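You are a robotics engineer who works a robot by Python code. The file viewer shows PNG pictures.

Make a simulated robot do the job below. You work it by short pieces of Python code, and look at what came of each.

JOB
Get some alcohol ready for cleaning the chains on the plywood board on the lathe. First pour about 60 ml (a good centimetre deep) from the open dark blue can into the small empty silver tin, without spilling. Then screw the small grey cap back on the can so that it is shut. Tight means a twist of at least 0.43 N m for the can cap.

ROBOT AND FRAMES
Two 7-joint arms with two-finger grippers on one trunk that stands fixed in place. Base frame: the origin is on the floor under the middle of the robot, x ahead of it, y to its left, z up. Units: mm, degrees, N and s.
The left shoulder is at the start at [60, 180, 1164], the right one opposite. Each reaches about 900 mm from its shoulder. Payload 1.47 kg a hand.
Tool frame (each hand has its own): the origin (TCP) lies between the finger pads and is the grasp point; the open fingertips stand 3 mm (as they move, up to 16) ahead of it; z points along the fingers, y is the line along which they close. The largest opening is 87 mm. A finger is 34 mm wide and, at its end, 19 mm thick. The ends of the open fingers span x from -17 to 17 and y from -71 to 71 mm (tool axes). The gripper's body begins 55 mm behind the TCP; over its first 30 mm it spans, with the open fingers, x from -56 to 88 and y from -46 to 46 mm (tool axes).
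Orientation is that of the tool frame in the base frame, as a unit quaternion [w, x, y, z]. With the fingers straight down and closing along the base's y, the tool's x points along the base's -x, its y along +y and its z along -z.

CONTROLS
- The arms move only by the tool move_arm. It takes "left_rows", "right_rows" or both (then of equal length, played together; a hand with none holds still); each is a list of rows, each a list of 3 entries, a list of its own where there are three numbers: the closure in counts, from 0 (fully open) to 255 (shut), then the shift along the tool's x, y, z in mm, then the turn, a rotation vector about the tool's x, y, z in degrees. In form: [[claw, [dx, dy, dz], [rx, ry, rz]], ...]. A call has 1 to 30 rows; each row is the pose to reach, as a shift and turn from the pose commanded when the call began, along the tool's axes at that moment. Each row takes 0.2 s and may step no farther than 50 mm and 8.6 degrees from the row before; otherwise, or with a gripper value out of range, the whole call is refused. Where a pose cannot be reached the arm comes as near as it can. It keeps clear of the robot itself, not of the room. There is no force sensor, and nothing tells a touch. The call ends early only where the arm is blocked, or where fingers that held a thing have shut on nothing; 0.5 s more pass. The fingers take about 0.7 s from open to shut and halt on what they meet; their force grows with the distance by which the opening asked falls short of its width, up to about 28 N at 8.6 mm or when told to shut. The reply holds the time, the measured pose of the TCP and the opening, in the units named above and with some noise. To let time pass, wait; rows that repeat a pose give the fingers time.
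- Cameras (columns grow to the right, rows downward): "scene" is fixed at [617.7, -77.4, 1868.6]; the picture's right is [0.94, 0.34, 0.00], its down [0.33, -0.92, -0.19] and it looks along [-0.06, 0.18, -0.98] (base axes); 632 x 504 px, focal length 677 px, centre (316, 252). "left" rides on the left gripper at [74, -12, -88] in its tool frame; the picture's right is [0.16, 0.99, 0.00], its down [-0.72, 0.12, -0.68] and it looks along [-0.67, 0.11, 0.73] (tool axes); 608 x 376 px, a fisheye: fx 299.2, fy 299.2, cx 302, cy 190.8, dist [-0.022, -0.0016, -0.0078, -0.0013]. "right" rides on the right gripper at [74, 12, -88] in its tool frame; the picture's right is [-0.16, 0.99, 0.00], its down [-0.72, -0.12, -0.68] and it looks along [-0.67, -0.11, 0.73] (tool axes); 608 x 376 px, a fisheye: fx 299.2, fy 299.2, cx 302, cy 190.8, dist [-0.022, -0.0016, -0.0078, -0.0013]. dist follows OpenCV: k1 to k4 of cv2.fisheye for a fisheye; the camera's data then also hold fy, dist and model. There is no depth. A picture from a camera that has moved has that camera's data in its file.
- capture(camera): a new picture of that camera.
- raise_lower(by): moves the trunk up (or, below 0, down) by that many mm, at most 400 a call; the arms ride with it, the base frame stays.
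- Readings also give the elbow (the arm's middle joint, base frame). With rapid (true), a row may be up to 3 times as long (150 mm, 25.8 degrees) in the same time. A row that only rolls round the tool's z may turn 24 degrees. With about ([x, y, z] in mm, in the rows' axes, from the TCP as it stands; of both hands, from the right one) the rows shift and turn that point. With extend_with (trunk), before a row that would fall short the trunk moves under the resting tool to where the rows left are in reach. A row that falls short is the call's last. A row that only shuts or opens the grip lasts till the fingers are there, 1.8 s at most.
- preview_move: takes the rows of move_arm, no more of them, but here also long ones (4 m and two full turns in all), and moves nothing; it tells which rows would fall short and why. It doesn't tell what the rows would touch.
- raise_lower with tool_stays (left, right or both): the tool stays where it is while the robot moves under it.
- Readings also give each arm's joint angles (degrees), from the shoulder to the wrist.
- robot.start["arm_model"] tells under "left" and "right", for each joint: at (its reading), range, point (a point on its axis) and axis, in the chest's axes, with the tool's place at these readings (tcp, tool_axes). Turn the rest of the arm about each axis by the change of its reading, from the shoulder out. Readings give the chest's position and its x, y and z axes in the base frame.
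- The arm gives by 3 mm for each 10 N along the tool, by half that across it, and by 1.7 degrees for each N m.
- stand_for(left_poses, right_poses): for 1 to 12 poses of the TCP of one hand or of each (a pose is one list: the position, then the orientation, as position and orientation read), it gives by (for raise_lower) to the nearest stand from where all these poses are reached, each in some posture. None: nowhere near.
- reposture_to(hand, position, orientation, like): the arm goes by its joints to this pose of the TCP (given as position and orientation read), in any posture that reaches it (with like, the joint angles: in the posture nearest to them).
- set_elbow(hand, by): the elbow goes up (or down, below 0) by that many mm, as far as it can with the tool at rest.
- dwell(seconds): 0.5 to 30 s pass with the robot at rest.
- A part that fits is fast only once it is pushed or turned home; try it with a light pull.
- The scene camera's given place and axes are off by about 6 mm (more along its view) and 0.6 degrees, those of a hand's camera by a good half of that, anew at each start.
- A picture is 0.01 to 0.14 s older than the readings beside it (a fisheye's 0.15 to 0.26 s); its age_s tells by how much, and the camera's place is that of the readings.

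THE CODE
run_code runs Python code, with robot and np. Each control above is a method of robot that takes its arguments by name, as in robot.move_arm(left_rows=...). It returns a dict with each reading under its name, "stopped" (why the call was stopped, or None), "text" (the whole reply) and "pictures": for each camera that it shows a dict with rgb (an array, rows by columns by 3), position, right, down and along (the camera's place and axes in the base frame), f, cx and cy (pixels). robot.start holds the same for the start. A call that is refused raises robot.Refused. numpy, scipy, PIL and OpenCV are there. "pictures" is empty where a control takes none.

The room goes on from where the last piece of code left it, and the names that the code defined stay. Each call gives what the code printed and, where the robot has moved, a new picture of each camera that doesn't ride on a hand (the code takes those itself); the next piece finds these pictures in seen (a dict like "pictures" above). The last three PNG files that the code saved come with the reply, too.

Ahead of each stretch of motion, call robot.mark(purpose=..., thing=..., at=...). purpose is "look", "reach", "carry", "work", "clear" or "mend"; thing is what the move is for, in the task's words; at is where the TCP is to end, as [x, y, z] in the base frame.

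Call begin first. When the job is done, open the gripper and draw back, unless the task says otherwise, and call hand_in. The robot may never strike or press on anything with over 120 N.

Request:
begin()

```text
The code runs in /workdir/runs/start0.
time_s: 0.0
left_position: [477.0, 136.4, 1293.5]
left_orientation: [0.0, 0.0, 1.0, 0.0]
left_grip_width: 86.8
left_joint angles: [-18.6, 11.7, 1.7, 95.1, -19.4, 81.0, 24.7]
left_elbow: [163.7, 265.6, 1505.1]
right_position: [465.4, -251.6, 1292.8]
right_orientation: [0.0, 0.0, 1.0, -0.001]
right_grip_width: 86.8
right_joint angles: [-8.2, 5.1, -2.3, 96.9, -20.0, 80.7, 9.6]
right_elbow: [127.8, -296.5, 1503.9]
trunk travel left (down, up): [-163.0, 67.0]
chest position: [29.8, -0.3, 1163.4]
chest axes: [[1.0, 0.0, 0.0], [0.0, 1.0, 0.0], [0.0, 0.0, 1.0]]
at 0 s; pictures: scene
```

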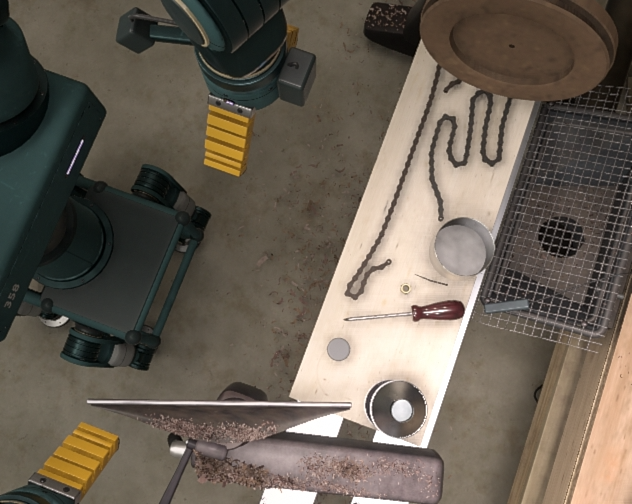

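```python
from PIL import Image
import json
print(robot.start.keys())
print(robot.start['arm_model'])
def save(p,name,scale=1,crop=None):
    im=Image.fromarray(p['rgb'])
    if crop: im=im.crop(crop)
    if scale!=1: im=im.resize((int(im.width*scale),int(im.height*scale)),Image.LANCZOS)
    im.save(name)
S=robot.start['pictures']['scene']
print({k:v for k,v in S.items() if k!='rgb'})
save(S,'s.png',4,(280,200,540,504))
r=robot.capture(camera='right'); R0=r['pictures']['right']; save(R0,'r.png',2)
print({k:v for k,v in R0.items() if k!='rgb'}); print(r['text'])
r=robot.capture(camera='left'); L0=r['pictures']['left']; save(L0,'l.png',2)
```

```text
dict_keys(['stopped', 'text', 'time_s', 'left_position', 'left_orientation', 'left_grip_width', 'left_joint angles', 'left_elbow', 'right_position', 'right_orientation', 'right_grip_width', 'right_joint angles', 'right_elbow', 'trunk travel left (down, up)', 'chest position', 'chest axes', 'pictures', 'arm_model'])
{'left': {'at': [-18.61, 11.68, 1.7, 95.09, -19.36, 80.98, 24.66], 'range': [[-129.0, 129.0], [-84.0, 118.0], [-147.0, 147.0], [2.0, 147.0], [-164.0, 164.0], [-115.0, 115.0], [-172.0, 172.0]], 'point': [[30.0, 122.9, -155.6], [30.0, 179.7, 0.0], [51.0, 209.7, 102.9], [134.3, 265.2, 340.2], [241.0, 229.9, 358.3], [446.1, 135.8, 322.5], [446.1, 135.8, 252.5]], 'axis': [[0.0, 0.3429, 0.9394], [0.3191, 0.8903, -0.325], [-0.1918, -0.2751, -0.9421], [0.3465, 0.8791, -0.3273], [-0.8976, 0.4121, 0.1566], [0.4173, 0.9088, 0.0001], [-0.0001, 0.0, 1.0]], 'slides': [False, False, False, False, False, False, False], 'tcp': [446.1, 135.8, 130.1], 'tool_axes': [[-1.0, 0.0001, -0.0001], [0.0001, 1.0, 0.0], [0.0001, 0.0, -1.0]]}, 'right': {'at': [-8.16, 5.14, -2.28, 96.87, -20.01, 80.72, 9.61], 'range': [[-129.0, 129.0], [-84.0, 118.0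], [-147.0, 147.0], [2.0, 147.0], [-164.0, 164.0], [-115.0, 115.0], [-172.0, 172.0]], 'point': [[30.0, -122.9, -155.6], [30.0, -179.7, 0.0], [39.7, -215.7, 102.7], [99.4, -294.9, 340.3], [211.8, -288.9, 357.8], [434.1, -251.3, 320.9], [434.1, -251.2, 250.9]], 'axis': [[0.0, 0.3429, -0.9394], [-0.1419, 0.9299, 0.3394], [0.0886, -0.3296, 0.94], [-0.1025, 0.9356, 0.3377], [0.9731, 0.1648, -0.1613], [-0.167, 0.986, 0.0001], [0.0001, 0.0001, -1.0]], 'slides': [False, False, False, False, False, False, False], 'tcp': [434.2, -251.2, 128.5], 'tool_axes': [[-1.0, -0.0001, -0.0001], [-0.0001, 1.0, 0.0001], [0.0001, 0.0001, -1.0]]}}
{'position': array([ 617.7,  -77.4, 1868.6]), 'right': array([0.941 , 0.3385, 0.    ]), 'down': array([ 0.3323, -0.9239, -0.1897]), 'along': array([-0.0642,  0.1785, -0.9818]), 'f': 677.2, 'cx': 316.0, 'cy': 252.0, 'age_s': 0.106}
{'position': array([ 388. , -238.4, 1379. ]), 'right': array([1.579e-01, 9.875e-01, 5.000e-04]), 'down': array([ 0.725 , -0.1162,  0.6788]), 'along': array([ 0.6704, -0.1069, -0.7343]), 'f': 299.2, 'cx': 302.0, 'cy': 190.8, 'fy': 299.2, 'dist': array([-0.022 , -0.0016, -0.0078, -0.0013]), 'model': 'fisheye', 'age_s': 0.229}
taken
at 0 s; pictures: s.png, r.png, l.png
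```

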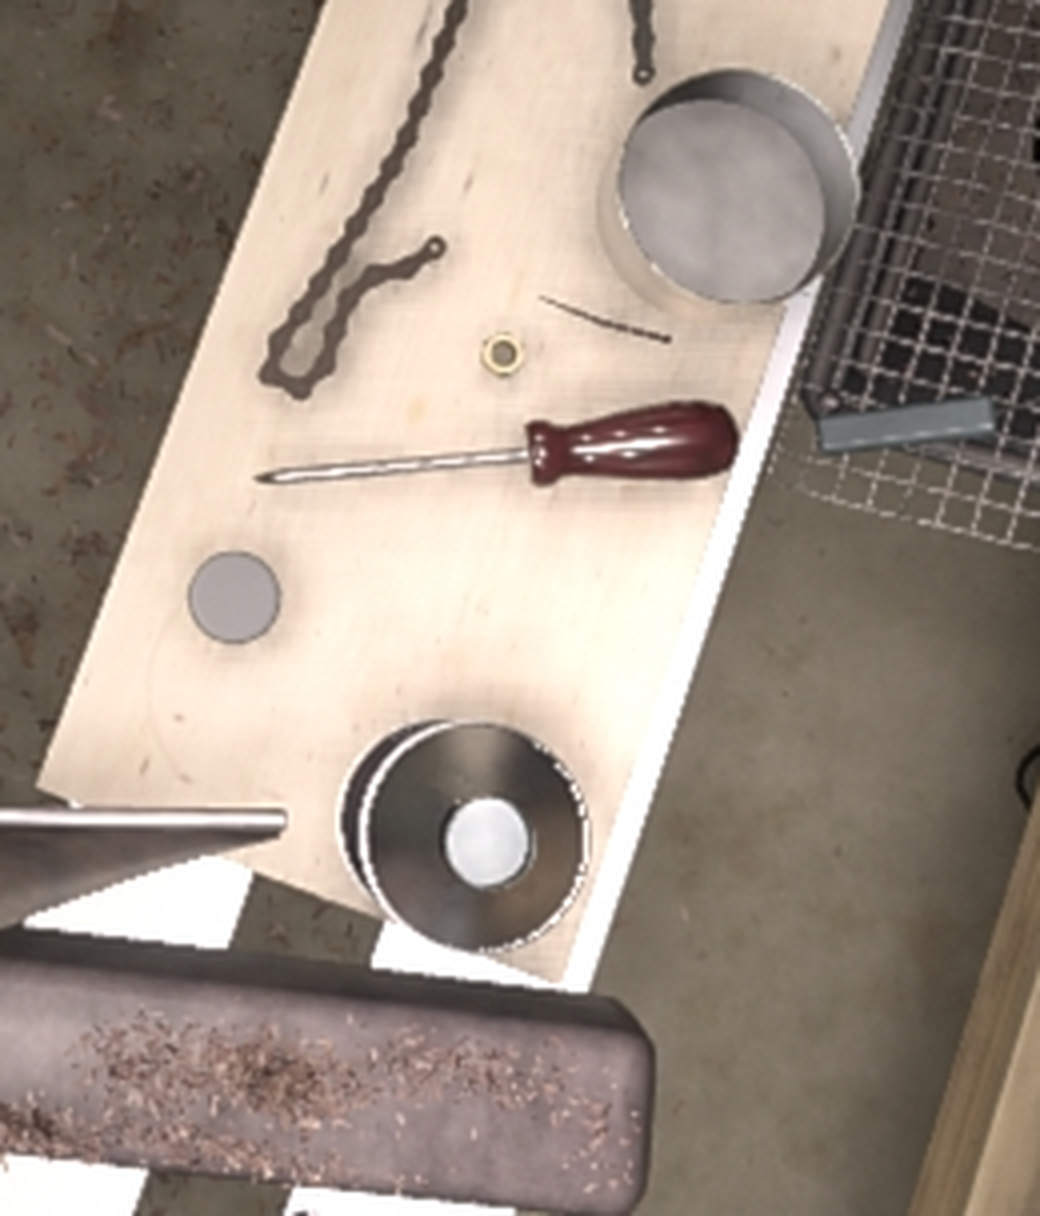

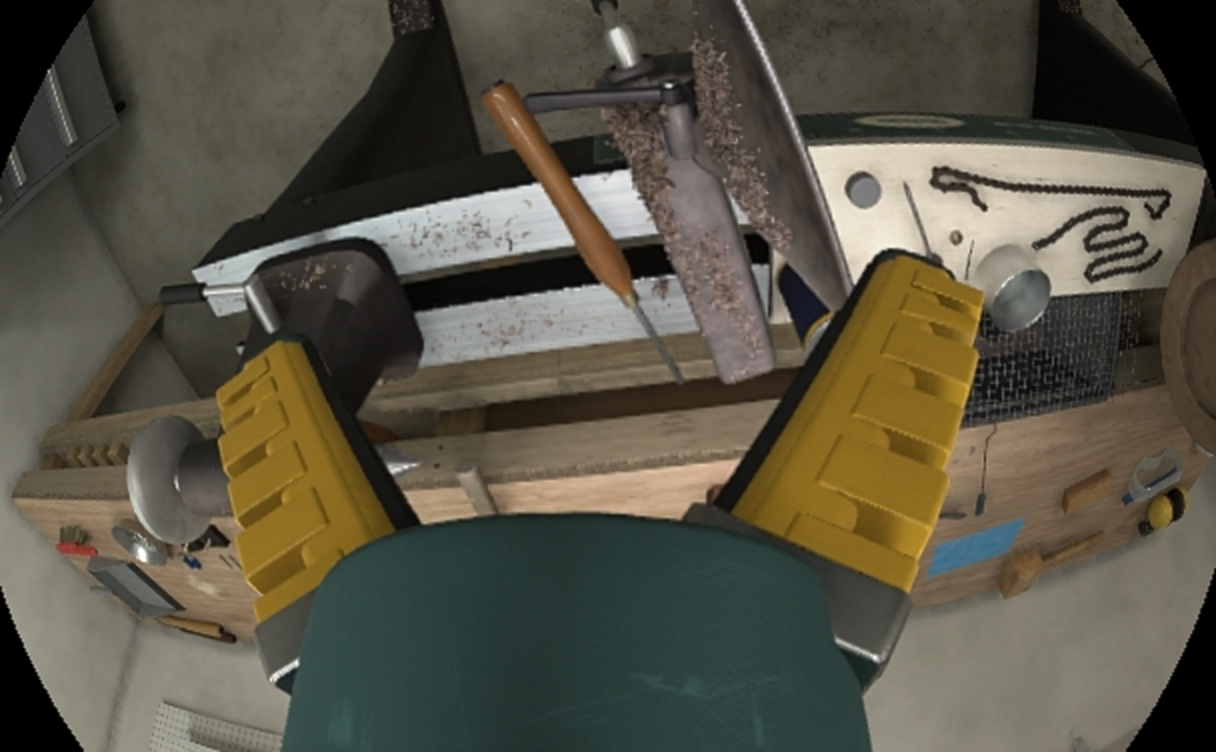

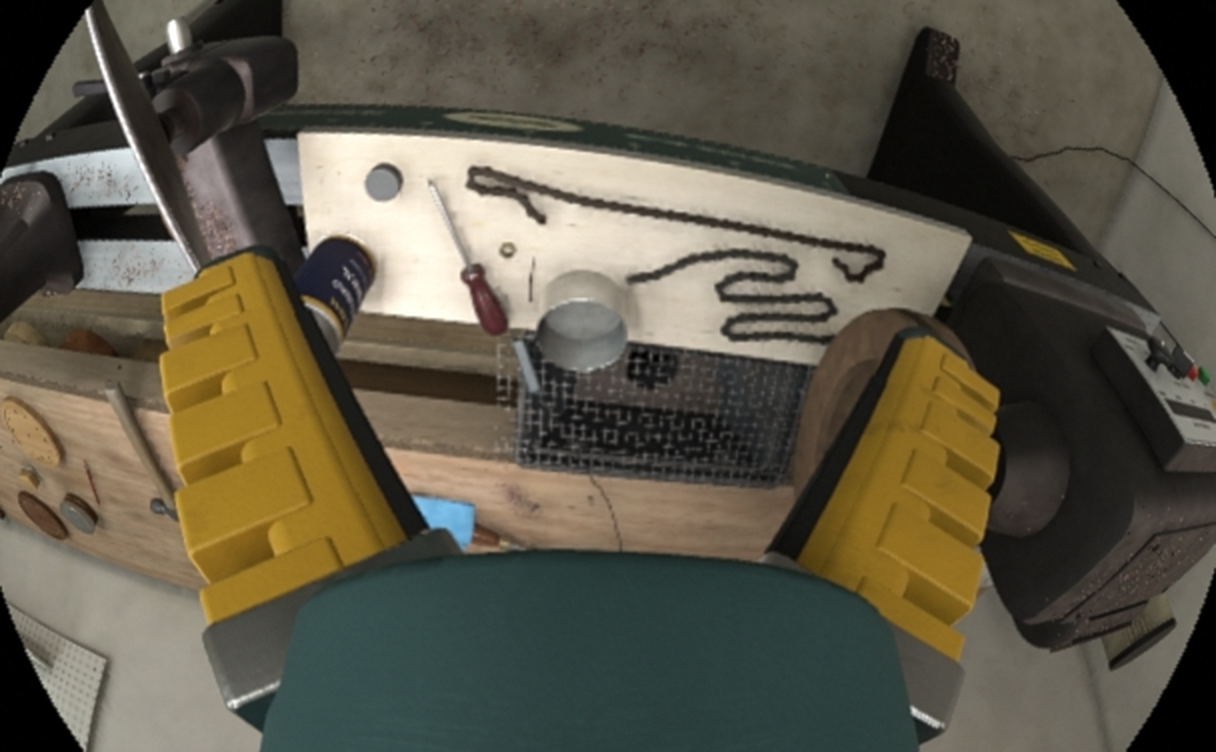

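```python
import cv2
from scipy.spatial.transform import Rotation as Rot
from scipy.optimize import least_squares
np.set_printoptions(precision=2,suppress=True,linewidth=160)
def camR(p): return np.array([p['right'],p['down'],p['along']]).T
def ray(p,u,v):
    x=(u-p['cx'])/p['f']; y=(v-p['cy'])/p.get('fy',p['f'])
    if p.get('model')=='fisheye':
        td=np.hypot(x,y); k=p['dist']; t=td
        for i in range(30): t=t-(t*(1+k[0]*t**2+k[1]*t**4+k[2]*t**6+k[3]*t**8)-td)/(1+3*k[0]*t**2+5*k[1]*t**4+7*k[2]*t**6+9*k[3]*t**8)
        d=np.array([x/max(td,1e-9)*np.sin(t),y/max(td,1e-9)*np.sin(t),np.cos(t)])
    else: d=np.array([x,y,1.]); d/=np.linalg.norm(d)
    return np.array(p['position'],float), camR(p)@d
def proj(p,P):
    P=np.atleast_2d(P); c=(P-p['position'])@camR(p)
    if p.get('model')=='fisheye':
        r=np.hypot(c[:,0],c[:,1]); t=np.arctan2(r,c[:,2]); k=p['dist']
        td=t*(1+k[0]*t**2+k[1]*t**4+k[2]*t**6+k[3]*t**8)
        xy=c[:,:2]*(td/np.maximum(r,1e-9))[:,None]
    else: xy=c[:,:2]/c[:,2:]
    return xy*p['f']+[p['cx'],p['cy']]
def tri(obs):
    A=np.zeros((3,3));b=np.zeros(3);rs=[]
    for p,u,v in obs:
        o,d=ray(p,u,v);M=np.eye(3)-np.outer(d,d);A+=M;b+=M@o;rs.append((o,M))
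    P=np.linalg.solve(A,b)
    return P,[round(float(np.linalg.norm(M@(P-o))),1) for o,M in rs]
def onz(p,u,v,z):
    o,d=ray(p,u,v);return o+d*(z-o[2])/d[2]
s=lambda u,v:(S,280+u/4,200+v/4)
l=lambda u,v:(L0,u/2,v/2)
rr=lambda u,v:(R0,u/2,v/2)
print('cap',tri([s(234,597),l(382,183),rr(863,190)]))
print('nut',tri([s(503,353),l(507,250),rr(956,238)]))
print('sd tip',tri([s(257,479),l(431,180),rr(905,181)]))
print('chain end',tri([s(436,245),l(542,219),rr(984,208)]))
print('chain end2',tri([s(643,74),l(631,279),rr(1037,246)]))
print('board corner',tri([s(38,786),l(298,133)]))
print('tin rim',tri([s(738,186),l(582,334),rr(1020,301)]))
save(L0,'l.png',6,(120,60,330,200)); save(R0,'r.png',6,(340,50,550,200)); save(S,'s.png',2)
```

```text
cap (array([628.78, -33.3 , 905.2 ]), [10.8, 7.1, 5.6])
nut (array([692.89,  84.29, 894.58]), [9.1, 6.8, 4.1])
sd tip (array([623.32,  10.92, 901.45]), [8.8, 6.3, 5.1])
chain end (array([657.27, 114.  , 893.77]), [9.0, 6.9, 3.0])
chain end2 (array([709.81, 204.78, 890.75]), [5.8, 5.3, 3.1])
board corner (array([ 583.93, -111.74,  917.66]), [7.4, 7.4])
tin rim (array([750.54, 163.31, 934.84]), [6.9, 5.1, 3.1])
at 0 s; pictures: l.png, r.png, s.png
```

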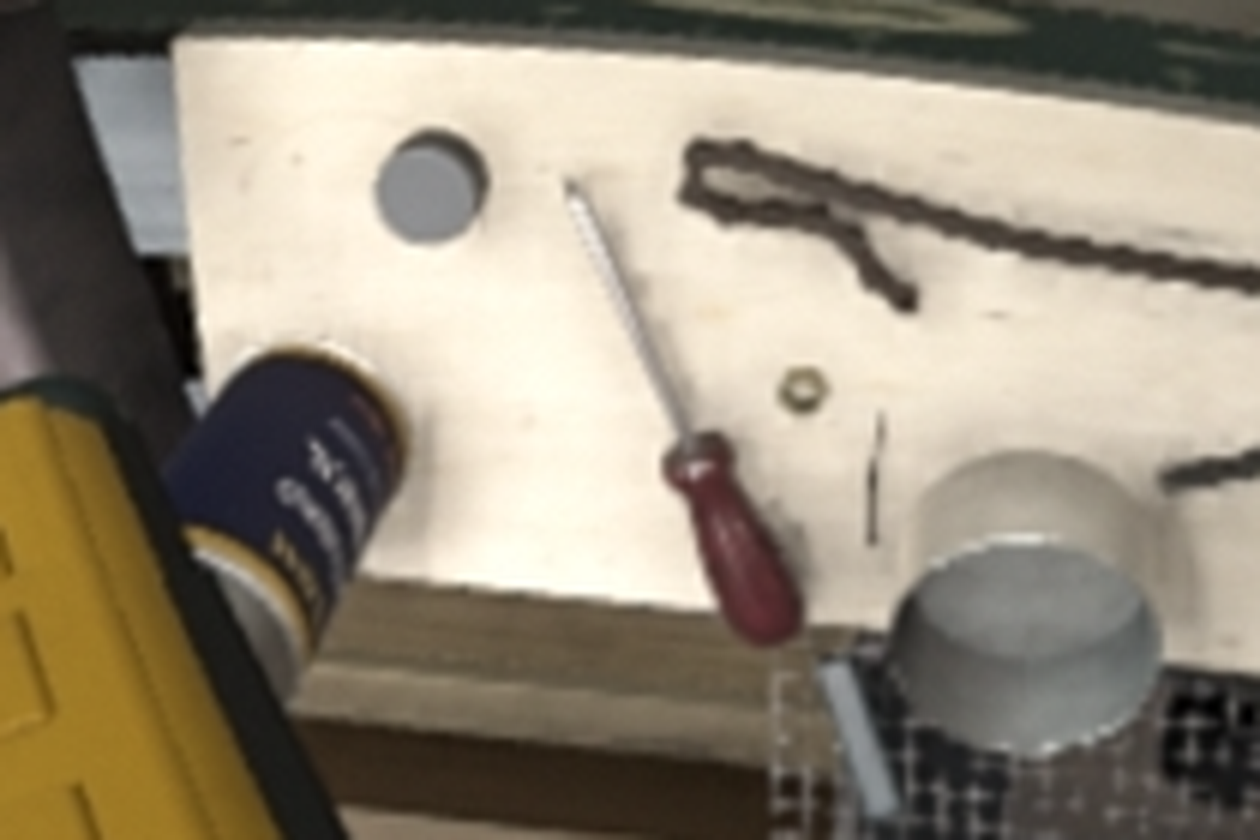

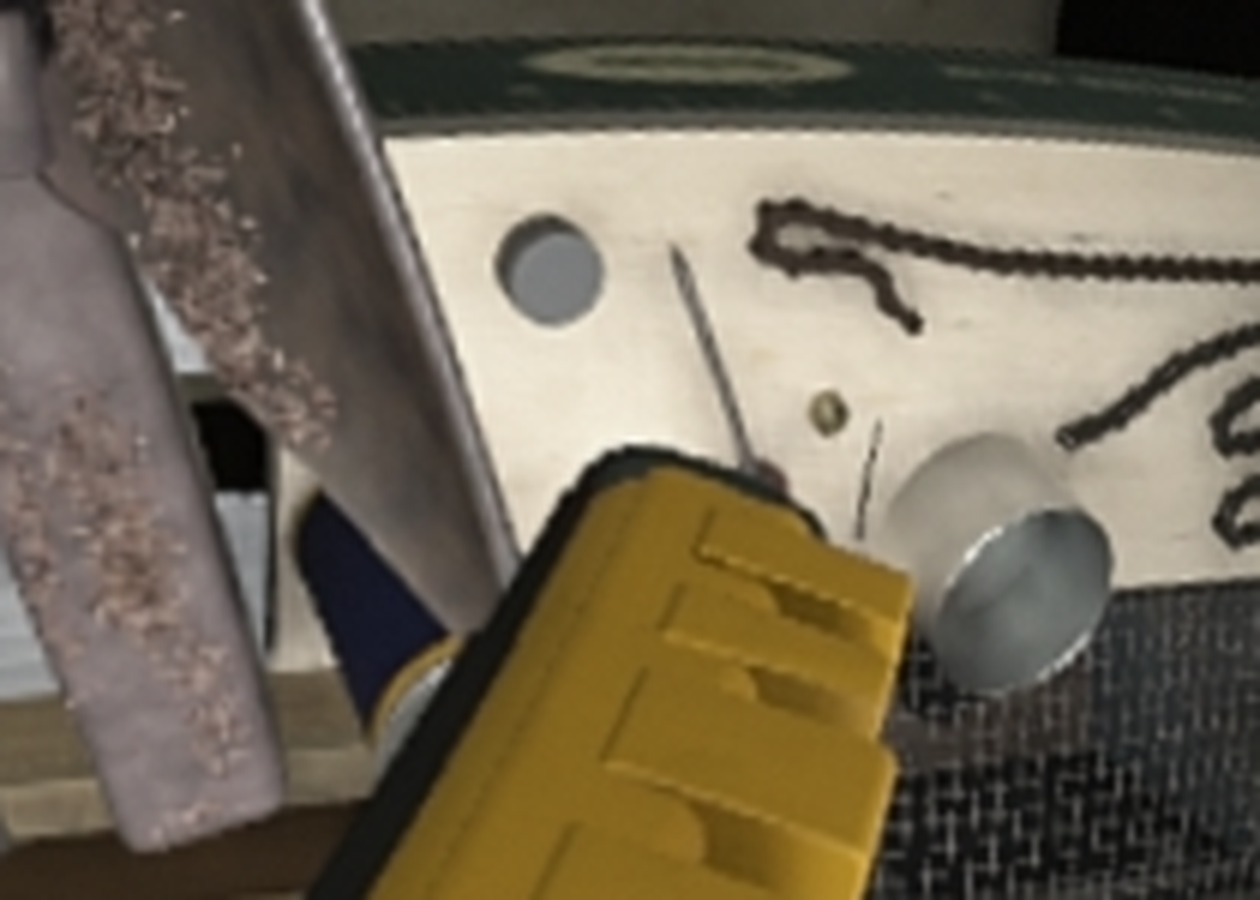

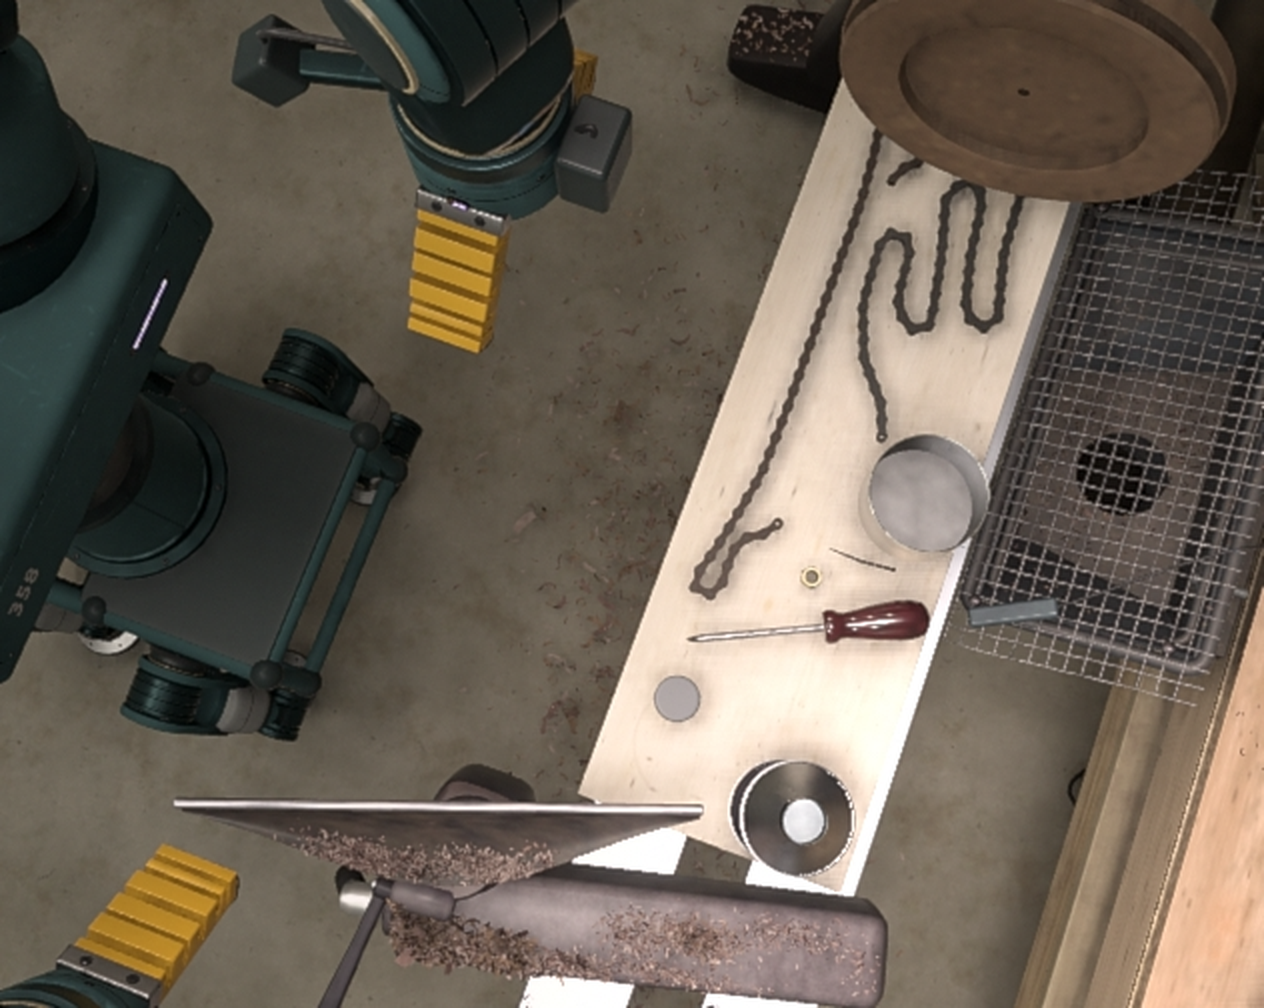

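```python
l6=lambda u,v:(L0,120+u/6,60+v/6)
r6=lambda u,v:(R0,340+u/6,50+v/6)
s2=lambda u,v:(S,u/2,v/2)
S['cam']='scene';L0['cam']='left';R0['cam']='right'
pts={ # name: (obs, height above board or None)
'cap':([s(234,597),l6(428,192),r6(555,275)],None),
'sdtip':([s(255,479),l6(568,180),r6(672,243)],2),
'nut':([s(503,353),l6(804,390),r6(828,412)],4),
'ch1':([s(436,245),l6(906,301),r6(913,323)],3),
'ch2':([s(643,74),l6(1172,482),r6(1069,437)],3),
'corner':([s(38,786),l6(174,38)],0),
'w1':([s(540,295),l6(882,412),r6(878,420)],1),
'w2':([s(668,340),l6(873,543)],1),
'tin':([s(738,186),l6(1026,645),r6(1020,600)],None),
'corner2':([s(562,984),r6(268,670)],0),
'loopA':([s2(895,234),l(791,268),rr(1126,216)],3),
'loopB':([s2(917,329),l(721,289),rr(1087,240)],3),
'loopC':([s2(985,326),l(727,328),rr(1090,272)],3),
'loopD':([s2(965,186),l(831,305),rr(1144,241)],3),
}
def adj(p,o):
    q=dict(p);R=camR(p);q['position']=np.array(p['position'])+R@o[:3]
    R2=R@Rot.from_rotvec(np.radians(o[3:])).as_matrix()
    q['right'],q['down'],q['along']=R2.T;return q
cams=['scene','left','right']
sig={'scene':[4,4,7,.4,.4,.4],'left':[2,2,3,.25,.25,.25],'right':[2,2,3,.25,.25,.25]}
def BA(pts):
    names=list(pts)
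    x0=np.r_[np.zeros(18),890,np.concatenate([tri(pts[n][0])[0] for n in names])]
    def f(x):
        res=[x[6*i:6*i+6]/sig[c] for i,c in enumerate(cams)]
        for j,n in enumerate(names):
            P=x[19+3*j:22+3*j]
            for p,u,v in pts[n][0]:
                i=cams.index(p['cam']);res.append((proj(adj(p,x[6*i:6*i+6]),P)[0]-[u,v])/0.5)
            if pts[n][1] is not None: res.append([(P[2]-x[18]-pts[n][1])/1.5])
        return np.concatenate(res)
    sol=least_squares(f,x0,loss='soft_l1');x=sol.x
    C=np.sqrt(np.diag(np.linalg.inv(sol.jac.T@sol.jac)))
    print('cost',sol.cost,'board',x[18],C[18])
    for j,n in enumerate(names): print(n,x[19+3*j:22+3*j],C[19+3*j:22+3*j])
    off={c:x[6*i:6*i+6] for i,c in enumerate(cams)};print(off)
    return off,x[18]
off,ZB=BA(pts)
A=lambda p:adj(p,off[p['cam']])
def T(obs): return tri([(A(p),u,v) for p,u,v in obs])
def Z(o,z): return onz(A(o[0]),o[1],o[2],z)
```

```text
cost 25.36126641233902 board 904.0159361152432 7.678136586472042
cap [623.77 -35.25 916.41] [4.5  2.47 7.38]
sdtip [617.27   6.59 911.39] [4.49 2.53 7.47]
nut [684.58  80.01 907.61] [5.25 2.89 7.63]
ch1 [649.32 108.51 908.4 ] [4.93 3.08 7.59]
ch2 [699.43 195.76 907.85] [5.65 3.88 7.77]
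corner [ 581.66 -121.06  903.71] [4.26 2.83 7.72]
w1 [690.59 104.72 904.97] [5.37 3.08 7.69]
w2 [739.21 105.66 905.66] [5.92 3.11 7.8 ]
tin [739.36 156.61 950.  ] [5.81 3.39 7.1 ]
corner2 [ 775.9  -120.49  902.87] [6.12 3.1  7.75]
loopA [659.32 346.72 907.52] [5.56 5.77 7.84]
loopB [697.27 283.91 905.8 ] [5.83 4.89 7.9 ]
loopC [743.38 303.82 905.77] [6.45 5.18 7.94]
loopD [695.91 403.84 906.2 ] [6.12 6.45 8.02]
{'scene': array([-1.67,  1.76, -8.25, -0.37, -0.68, -0.55]), 'left': array([-0.19, -0.86,  2.65,  0.08, -0.06,  0.34]), 'right': array([ 0.85,  0.61, -1.49, -0.29,  0.41,  0.12])}
at 0 s; pictures: none, as the robot has not moved
```

```python
from PIL import ImageDraw
def circ(c,r,n=120,R=np.eye(3)):
    a=np.linspace(0,2*np.pi,n);return np.array(c)+(np.c_[r*np.cos(a),r*np.sin(a),0*a])@R.T
def fitcirc(obs,x0,fix={}):
    def f(x):
        x=x.copy()
        for k,v in fix.items(): x[k]=v
        res=[]
        for p,u,v in obs:
            q=proj(A(p),circ(x[:3],x[3],720));res.append(np.min(np.linalg.norm(q-[u,v],axis=1)))
        return res
    so=least_squares(f,np.array(x0,float),diff_step=1e-4);x=so.x
    for k,v in fix.items(): x[k]=v
    return x,np.abs(so.fun).mean()
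def over(p,name,curves,scale,crop):
    im=Image.fromarray(p['rgb']).crop(crop);im=im.resize((im.width*scale,im.height*scale),Image.LANCZOS);d=ImageDraw.Draw(im)
    for c in curves:
        q=(proj(A(p),c)-crop[:2])*scale
        for u,v in q: d.ellipse([u-1,v-1,u+1,v+1],fill=(255,0,0))
    im.save(name)
print('can top rim',fitcirc([s(360,835),s(590,835),s(475,721),s(475,952),l6(200,553),l6(250,582),l6(290,632),r6(385,735),r6(410,690),r6(445,662)],[730,-70,1020,37]))
print('can bottom',fitcirc([s(338,820),s(360,755),s(360,885),l6(300,338),l6(370,360),l6(408,420),l6(250,350)],[730,-70,904,37],{2:ZB+1}))
print('tin rim',fitcirc([s(617,186),s(859,186),s(738,68),s(738,304),l6(890,650),l6(1162,640),l6(1026,538),l6(1026,752),r6(1112,570),r6(930,630),r6(1050,508),r6(990,692)],[740,156,950,40]))
print('tin bottom',fitcirc([s(823,210),s(712,99),s(790,130),l6(1035,452),l6(950,480),l6(1125,490),r6(985,433),r6(900,490)],[740,156,905,40],{2:ZB+1}))
print('cap',fitcirc([s(188,597),s(280,597),s(234,551),s(234,643),l6(376,192),l6(428,243),r6(555,325),r6(604,272)],[624,-35,916,16]))
for z in (1020,1030,1040,1050,1060): print('neck',Z(s(487,842),z),np.linalg.norm(Z(s(445,842),z)-Z(s(529,842),z)))
# tool rest: top edge line
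for z in (1060,1080,1100,1120,1140):
    a=Z(s2(175,803),z);b=Z(s2(702,810),z);print(z,a,b,proj(A(L0),[a,(a+b)/2,b]).ravel()*2,proj(A(R0),[a,(a+b)/2,b]).ravel()*2)
print('banjo far corners',T([s2(885,925),rr(775,368)]),T([s2(880,1003),rr(722,381)]))
for z in (1080,1100,1120):print('disc',Z(s2(1023,92),z))
```

```text
can top rim (array([ 717.79,  -83.  , 1018.08,   35.06]), np.float64(0.3204227597601307))
can bottom (array([717.1 , -83.21, 905.02,  34.85]), np.float64(0.18859914711929893))
tin rim (array([738.94, 156.42, 952.51,  41.62]), np.float64(0.2616227526147701))
tin bottom (array([738.83, 157.85, 905.02,  40.3 ]), np.float64(0.2588162988991015))
cap (array([623.86, -35.43, 918.11,  16.02]), np.float64(0.23186391938281137))
neck [ 721.77  -83.57 1020.  ] 25.824924133047787
neck [ 720.55  -83.54 1030.  ] 25.523361260856714
neck [ 719.33  -83.52 1040.  ] 25.221798388665746
neck [ 718.11  -83.49 1050.  ] 24.92023551647457
neck [ 716.89  -83.46 1060.  ] 24.618672644283713
1060 [ 365.99 -203.44 1060.  ] [ 658.97  -98.36 1060.  ] [105.79 -55.38 161.45 125.81 252.88 307.45] [ 661.36 -106.52  783.63  138.38  849.83  326.91]
1080 [ 372.14 -200.44 1080.  ] [ 657.94  -97.93 1080.  ] [ 89.61 -42.61 146.85 140.99 241.8  322.95] [673.79 -98.55 796.27 154.86 859.24 343.45]
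1100 [ 378.3  -197.44 1100.  ] [ 656.92  -97.51 1100.  ] [ 72.63 -28.41 131.55 157.58 230.23 339.58] [687.84 -89.26 809.99 173.2  869.14 361.23]
1120 [ 384.45 -194.45 1120.  ] [ 655.9   -97.09 1120.  ] [ 54.85 -12.58 115.55 175.71 218.18 357.42] [703.82 -78.33 824.87 193.65 879.55 380.36]
1140 [ 390.61 -191.45 1140.  ] [ 654.88  -96.66 1140.  ] [ 36.33   5.08  98.9  195.54 205.66 376.55] [722.11 -65.35 840.98 216.5  890.45 400.93]
banjo far corners (array([ 802.51, -126.08,  942.97]), [2.5, 2.5]) (array([ 817.96, -177.51,  934.94]), [0.6, 0.6])
disc [ 697.11  389.67 1080.  ]
disc [ 695.1   377.85 1100.  ]
disc [ 693.1   366.03 1120.  ]
at 0 s; pictures: none, as the robot has not moved
```

```python
def Rq(q): return Rot.from_quat([q[1],q[2],q[3],q[0]]).as_matrix()
def qR(R): q=Rot.from_matrix(R).as_quat();return [float(q[3]),float(q[0]),float(q[1]),float(q[2])]
st=robot.start
PL=np.array(st['left_position']);RL=Rq(st['left_orientation'])
def line(a,b,n=40): return np.linspace(a,b,n)
def boxe(lo,hi):
    E=[]
    for i in range(3):
        j,k=(i+1)%3,(i+2)%3
        for a in (lo,hi):
            for b in (lo,hi):
                p=np.zeros(3);p[j]=a[j];p[k]=b[k];q=p.copy();p[i]=lo[i];q[i]=hi[i];E.append(line(p,q,25))
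    return np.vstack(E)
over(S,'s.png',[PL+boxe([-56,-46,-85],[88,46,-55])@RL.T,PL+boxe([-17,-71,3],[17,71,3])@RL.T,PL+np.array([[74,-12,-88]])@RL.T],5,(100,0,340,200))
save(S,'s2.png',5,(100,0,340,200))
```

```text
at 0 s; pictures: s.png, s2.png
```

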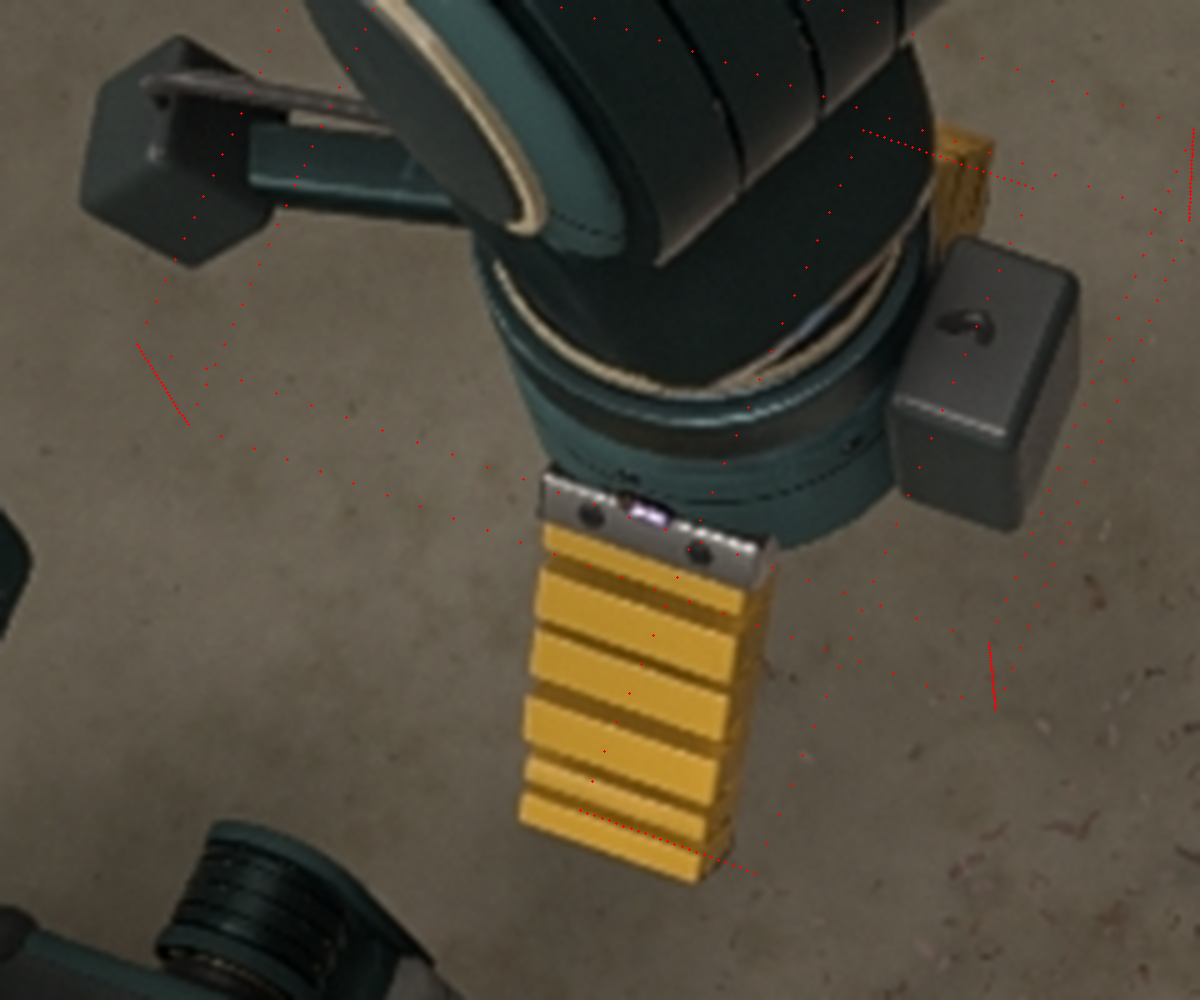

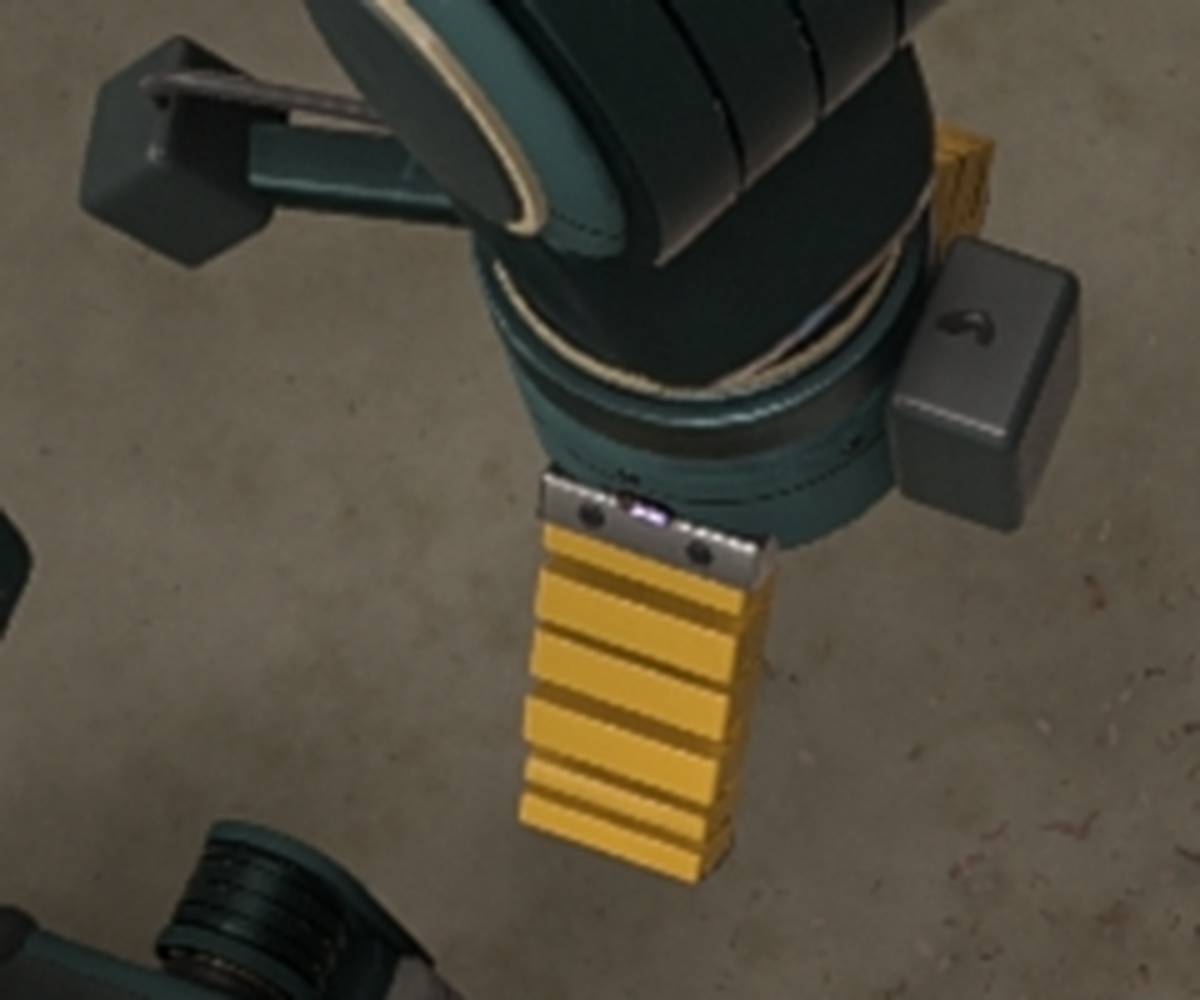

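```python
PR=np.array(st['right_position']);RR=Rq(st['right_orientation'])
s5=lambda u,v:(S,100+u/5,v/5)
known=[(s5(520,822),PL,RL,[17,-71]),(s5(697,882),PL,RL,[-17,-71]),(s5(996,143),PL,RL,[-17,71]),(s2(163,845),PR,RR,[17,71]),(s2(236,872),PR,RR,[-17,71])]
def BA(pts,known,verbose=True):
    names=list(pts)
    x0=np.r_[np.zeros(18),890,np.concatenate([tri(pts[n][0])[0] for n in names]),-6]
    def f(x):
        res=[x[6*i:6*i+6]/sig[c] for i,c in enumerate(cams)]
        for j,n in enumerate(names):
            P=x[19+3*j:22+3*j]
            for p,u,v in pts[n][0]:
                i=cams.index(p['cam']);res.append((proj(adj(p,x[6*i:6*i+6]),P)[0]-[u,v])/0.6)
            if pts[n][1] is not None: res.append([(P[2]-x[18]-pts[n][1])/1.5])
        res.append([(x[-1]+6)/4])
        for (p,u,v),P,R,xy in known:
            res.append((proj(adj(p,x[:6]),P+R@np.r_[xy,x[-1]])[0]-[u,v])/1.)
        return np.concatenate(res)
    sol=least_squares(f,x0);x=sol.x
    C=np.sqrt(np.diag(np.linalg.inv(sol.jac.T@sol.jac)))
    print('cost',sol.cost,'board',x[18],C[18],x[-1],sol.fun[-10:])
    for j,n in enumerate(names): print(n,x[19+3*j:22+3*j],C[19+3*j:22+3*j])
    off={c:x[6*i:6*i+6] for i,c in enumerate(cams)};print(off)
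    return off,x[18]
pts['sdtip']=(pts['sdtip'][0],None)
off,ZB=BA(pts,known)
o_ctop=[s(360,835),s(590,835),s(475,721),s(475,952),l6(200,553),l6(250,582),l6(290,632),r6(385,735),r6(410,690),r6(445,662)]
o_tin=[s(617,186),s(859,186),s(738,68),s(738,304),l6(890,650),l6(1162,640),l6(1026,538),l6(1026,752),r6(1112,570),r6(930,630),r6(1050,508),r6(990,692)]
print('can top rim',fitcirc(o_ctop,[730,-70,1020,37]))
print('tin rim',fitcirc(o_tin,[740,156,950,40]))
def ontool(o,P,R,ax,val):
    oo,d=ray(A(o[0]),o[1],o[2]);oo=R.T@(oo-P);d=R.T@d;return oo+d*(val-oo[ax])/d[ax]
print('box',[ontool(s5(*q),PL,RL,0,-56) for q in [(1018,530),(1008,447),(1080,272),(1080,370)]])
print('cam',[ontool(s5(*q),PL,RL,1,-25) for q in [(80,205),(192,268),(155,155),(272,222)]])
for z in (1080,1090,1100,1110):
    a=Z(s2(175,803),z);b=Z(s2(702,810),z);print(z,a,b)
    for p,q in ((L0,[(95,10),(132,130),(180,240)]),(R0,[(738,0),(797,130),(845,270)])):
        c=proj(A(p),line(a,b,500))*2
        print([round(u-np.interp(v,c[:,1],c[:,0]),1) for u,v in q])
```

```text
cost 59.20510261181891 board 896.6690494990607 4.5450311373347985 -9.444755217028433 [ 1.16 -4.03  1.37 -3.27 -1.6   4.52 -0.27  0.42  0.71  1.72]
cap [630.3  -33.22 909.59] [1.88 1.4  4.53]
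sdtip [623.37   8.83 906.58] [1.87 1.49 4.54]
nut [691.78  83.02 900.51] [2.16 1.78 4.61]
ch1 [656.33 111.84 900.86] [2.02 1.9  4.59]
ch2 [706.95 199.76 900.67] [2.29 2.41 4.66]
corner [ 587.87 -119.78  896.63] [1.84 1.55 4.63]
w1 [697.85 107.96 897.77] [2.2  1.91 4.63]
w2 [746.98 108.92 898.32] [2.47 1.95 4.72]
tin [747.02 160.33 943.39] [2.35 2.12 4.44]
corner2 [ 784.05 -119.43  895.76] [2.67 1.5  4.68]
loopA [666.23 352.   900.21] [2.2  3.44 4.72]
loopB [704.36 288.46 898.66] [2.33 3.   4.71]
loopC [750.89 308.46 898.96] [2.59 3.17 4.74]
loopD [702.96 409.12 899.01] [2.42 3.89 4.75]
{'scene': array([ 7.45, -4.44, -9.17, -0.74, -0.81, -0.5 ]), 'left': array([ 1.17, -0.34,  7.16, -0.06,  0.07,  0.31]), 'right': array([ 2.52,  1.7 ,  1.15, -0.35,  0.23,  0.13])}
can top rim (array([ 725.25,  -80.81, 1012.18,   35.38]), np.float64(0.3906061077338644))
tin rim (array([746.59, 160.05, 946.12,  41.96]), np.float64(0.2646827105800446))
box [array([-56.  , -12.56, -61.06]), array([-56.  , -13.84, -96.66]), array([-56.  ,  17.71, -94.89]), array([-56.  ,  16.56, -62.31])]
cam [array([ 95.46, -25.  , -93.66]), array([ 79.31, -25.  , -83.54]), array([  73.52,  -25.  , -123.38]), array([  57.4 ,  -25.  , -113.45])]
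1080 [ 377.8 -197.7 1080. ] [ 664.65  -94.9  1080.  ]
[np.float64(-1.9), np.float64(-6.2), np.float64(-10.7)]
[np.float64(7.1), np.float64(7.5), np.float64(4.9)]
1090 [ 380.88 -196.13 1090.  ] [ 664.13  -94.62 1090.  ]
[np.float64(8.3), np.float64(4.9), np.float64(0.4)]
[np.float64(3.1), np.float64(3.9), np.float64(1.9)]
1100 [ 383.96 -194.56 1100.  ] [ 663.62  -94.33 1100.  ]
[np.float64(18.7), np.float64(16.3), np.float64(12.0)]
[np.float64(-1.3), np.float64(0.1), np.float64(-1.3)]
1110 [ 387.04 -192.99 1110.  ] [ 663.11  -94.05 1110.  ]
[np.float64(29.3), np.float64(28.2), np.float64(24.0)]
[np.float64(-5.9), np.float64(-4.0), np.float64(-4.7)]
at 0 s; pictures: none, as the robot has not moved
```

```python
def ontool0(o,P,R,ax,val):
    oo,d=ray(o[0],o[1],o[2]);oo=R.T@(oo-P);d=R.T@d;return oo+d*(val-oo[ax])/d[ax]
for q in [(768,555),(830,450),(897,338),(930,335),(960,365),(905,640),(428,530),(350,385),(278,252),(235,262),(165,292),(205,620)]:
    print(q,ontool0(l(*q),PL,RL,0,17))
save(L0,'l.png',4,(60,100,540,376))
AM=robot.start['arm_model']
def fk(hand,q,chest=np.array([29.8,-0.3,1163.4])):
    m=AM[hand];R=np.eye(3);t=np.zeros(3);P=[];AX=[]
    for i in range(7):
        p=np.array(m['point'][i]);a=np.array(m['axis'][i]);a=a/np.linalg.norm(a)
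        P.append(R@p+t+chest);AX.append(R@a)
        Ri=Rot.from_rotvec(a*np.radians(q[i]-m['at'][i])).as_matrix()
        t=t+R@(p-Ri@p);R=R@Ri
    return R@np.array(m['tcp'])+t+chest,R@np.array(m['tool_axes']).T,np.array(P),np.array(AX)
def ik(hand,P,R,q0,chest=np.array([29.8,-0.3,1163.4])):
    q=np.array(q0,float);rg=np.array(AM[hand]['range'])
    for it in range(60):
        p,r,J,AX=fk(hand,q,chest)
        e=np.r_[(P-p)/300,Rot.from_matrix(R@r.T).as_rotvec()]
        if np.linalg.norm(e)<1e-4: break
        Jm=np.array([np.r_[np.cross(AX[i],p-J[i])/300,AX[i]] for i in range(7)]).T
        dq=Jm.T@np.linalg.solve(Jm@Jm.T+1e-3*np.eye(6),e)
        q=np.clip(q+np.clip(np.degrees(dq),-8,8),rg[:,0],rg[:,1])
    return q,np.linalg.norm(e),J
def Rz(a): return Rot.from_euler('z',a,degrees=True).as_matrix()
def Ry(a): return Rot.from_euler('y',a,degrees=True).as_matrix()
def Rx(a): return Rot.from_euler('x',a,degrees=True).as_matrix()
DOWN=np.diag([-1.,1,-1])
def Rtool(az,pitch,roll=0): return Rz(az)@Ry(pitch-90)@DOWN@Rz(roll)
from scipy.spatial.transform import Slerp
def interp(P0,R0_,P1,R1,n):
    sl=Slerp([0,1],Rot.from_matrix([R0_,R1]));return [(P0+(np.array(P1)-P0)*t,sl(t).as_matrix()) for t in np.linspace(0,1,n+1)[1:]]
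def simpath(hand,q,poses,every=5):
    for i,(P,R) in enumerate(poses):
        q,e,J=ik(hand,P,R,q)
        if i%every==every-1 or i==len(poses)-1 or e>1e-3: print(i,q.round(0),round(e,4),'elbow',J[3].round(0),'wrist',J[5].round(0))
    return q
for roll in (0,180):
    Rg=Rtool(-50,12,roll);Pg=np.array([725,-81,960.])
    print('roll',roll)
    q=simpath('left',AM['left']['at'],interp(PL,RL,Pg-90*Rg[:,2]+[0,0,30],Rg,30)+[(Pg,Rg)])
    print('pour');simpath('left',q,interp(Pg,Rg,np.array([700,200,1010.]),Rg,10)+interp(np.array([700,200,1010.]),Rg,[685,230,990],Rtool(-50,97,roll),20))
```

```text
(768, 555) [ 17.    17.17 -51.64]
(830, 450) [ 17.    31.18 -32.71]
(897, 338) [17.   57.88  0.42]
(930, 335) [17.   68.86  4.06]
(960, 365) [17.   73.   -5.07]
(905, 640) [ 17.    34.71 -64.49]
(428, 530) [ 17.   -24.13 -52.18]
(350, 385) [ 17.   -40.19 -30.44]
(278, 252) [ 17.   -67.26   2.38]
(235, 262) [ 17.   -75.15  -2.05]
(165, 292) [ 17.   -86.01 -13.18]
(205, 620) [ 17.   -47.69 -69.32]
roll 0
4 [-16.  12.   2. 103. -20.  59.  19.] 0.0 elbow [ 168.  267. 1502.] wrist [ 470.  133. 1433.]
9 [-13.  15.   3. 111. -20.  36.  12.] 0.0 elbow [ 184.  267. 1496.] wrist [ 468.  132. 1371.]
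14 [ -6.  21.   7. 116. -18.  13.   1.] 0.0 elbow [ 222.  271. 1479.] wrist [ 473.  134. 1299.]
19 [  8.  31.  19. 116. -22.  -7.  -9.] 0.0 elbow [ 279.  295. 1433.] wrist [ 487.  135. 1220.]
24 [ 17.  46.  27. 112. -36. -21. -14.] 0.0 elbow [ 337.  321. 1357.] wrist [ 512.  135. 1136.]
29 [ 24.  62.  33. 101. -58. -28. -14.] 0.0 elbow [ 377.  337. 1255.] wrist [ 547.  131. 1049.]
30 [ 16.  77.  33.  81. -63. -24. -10.] 0.0 elbow [ 413.  270. 1187.] wrist [ 604.   63. 1000.]
pour
4 [ 30.  66.  34.  90. -88. -26.  11.] 0.0 elbow [ 369.  366. 1221.] wrist [ 592.  204. 1025.]
9 [  37.   56.   25.   88. -106.  -39.   33.] 0.0 elbow [ 326.  409. 1264.] wrist [ 579.  344. 1050.]
14 [  23.   48.   10.   88. -121.  -32.   57.] 0.0 elbow [ 335.  357. 1327.] wrist [ 593.  331. 1111.]
19 [   3.   48.  -13.   83. -141.  -36.   86.] 0.0 elbow [ 352.  278. 1360.] wrist [ 621.  301. 1157.]
24 [ -11.   54.  -32.   74. -156.  -48.  107.] 0.0 elbow [ 372.  203. 1353.] wrist [ 658.  259. 1181.]
29 [ -18.   66.  -45.   61. -164.  -65.  118.] 0.0001 elbow [ 394.  146. 1309.] wrist [ 700.  212. 1181.]
roll 180
4 [-13.  18.  -0.  93.  -4.  74.  33.] 0.0 elbow [ 206.  261. 1489.] wrist [ 523.  161. 1431.]
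9 [-8. 24. -1. 94. 13. 64. 38.] 0.0 elbow [ 242.  265. 1469.] wrist [ 553.  185. 1364.]
14 [-1. 30.  2. 97. 31. 53. 40.] 0.0 elbow [ 276.  275. 1443.] wrist [ 566.  198. 1286.]
19 [  7.  38.   9. 100.  52.  41.  35.] 0.0 elbow [ 311.  292. 1405.] wrist [ 565.  196. 1204.]
24 [ 17.  48.  21. 102.  81.  30.  19.] 0.0 elbow [ 346.  321. 1342.] wrist [ 557.  173. 1123.]
29 [ 20.  60.  27. 101. 121.  32.  -9.] 0.0 elbow [ 379.  321. 1272.] wrist [ 547.  131. 1049.]
30 [ 12.  75.  27.  81. 118.  28.  -5.] 0.0 elbow [ 415.  256. 1204.] wrist [ 604.   63. 1000.]
pour
4 [25. 64. 26. 90. 97. 31. 12.] 0.0 elbow [ 375.  348. 1241.] wrist [ 592.  204. 1025.]
9 [33. 55. 19. 88. 78. 43. 32.] 0.0 elbow [ 333.  395. 1276.] wrist [ 579.  344. 1050.]
14 [20. 48.  5. 88. 63. 34. 55.] 0.0 elbow [ 338.  346. 1332.] wrist [ 593.  331. 1110.]
19 [  1.  48. -16.  83.  42.  37.  84.] 0.0 elbow [ 354.  270. 1362.] wrist [ 621.  301. 1157.]
24 [-13.  55. -34.  74.  27.  48. 106.] 0.0 elbow [ 373.  196. 1352.] wrist [ 658.  259. 1181.]
29 [-18.  66. -45.  61.  16.  65. 118.] 0.0 elbow [ 394.  146. 1309.] wrist [ 700.  212. 1181.]
at 0 s; pictures: l.png
```

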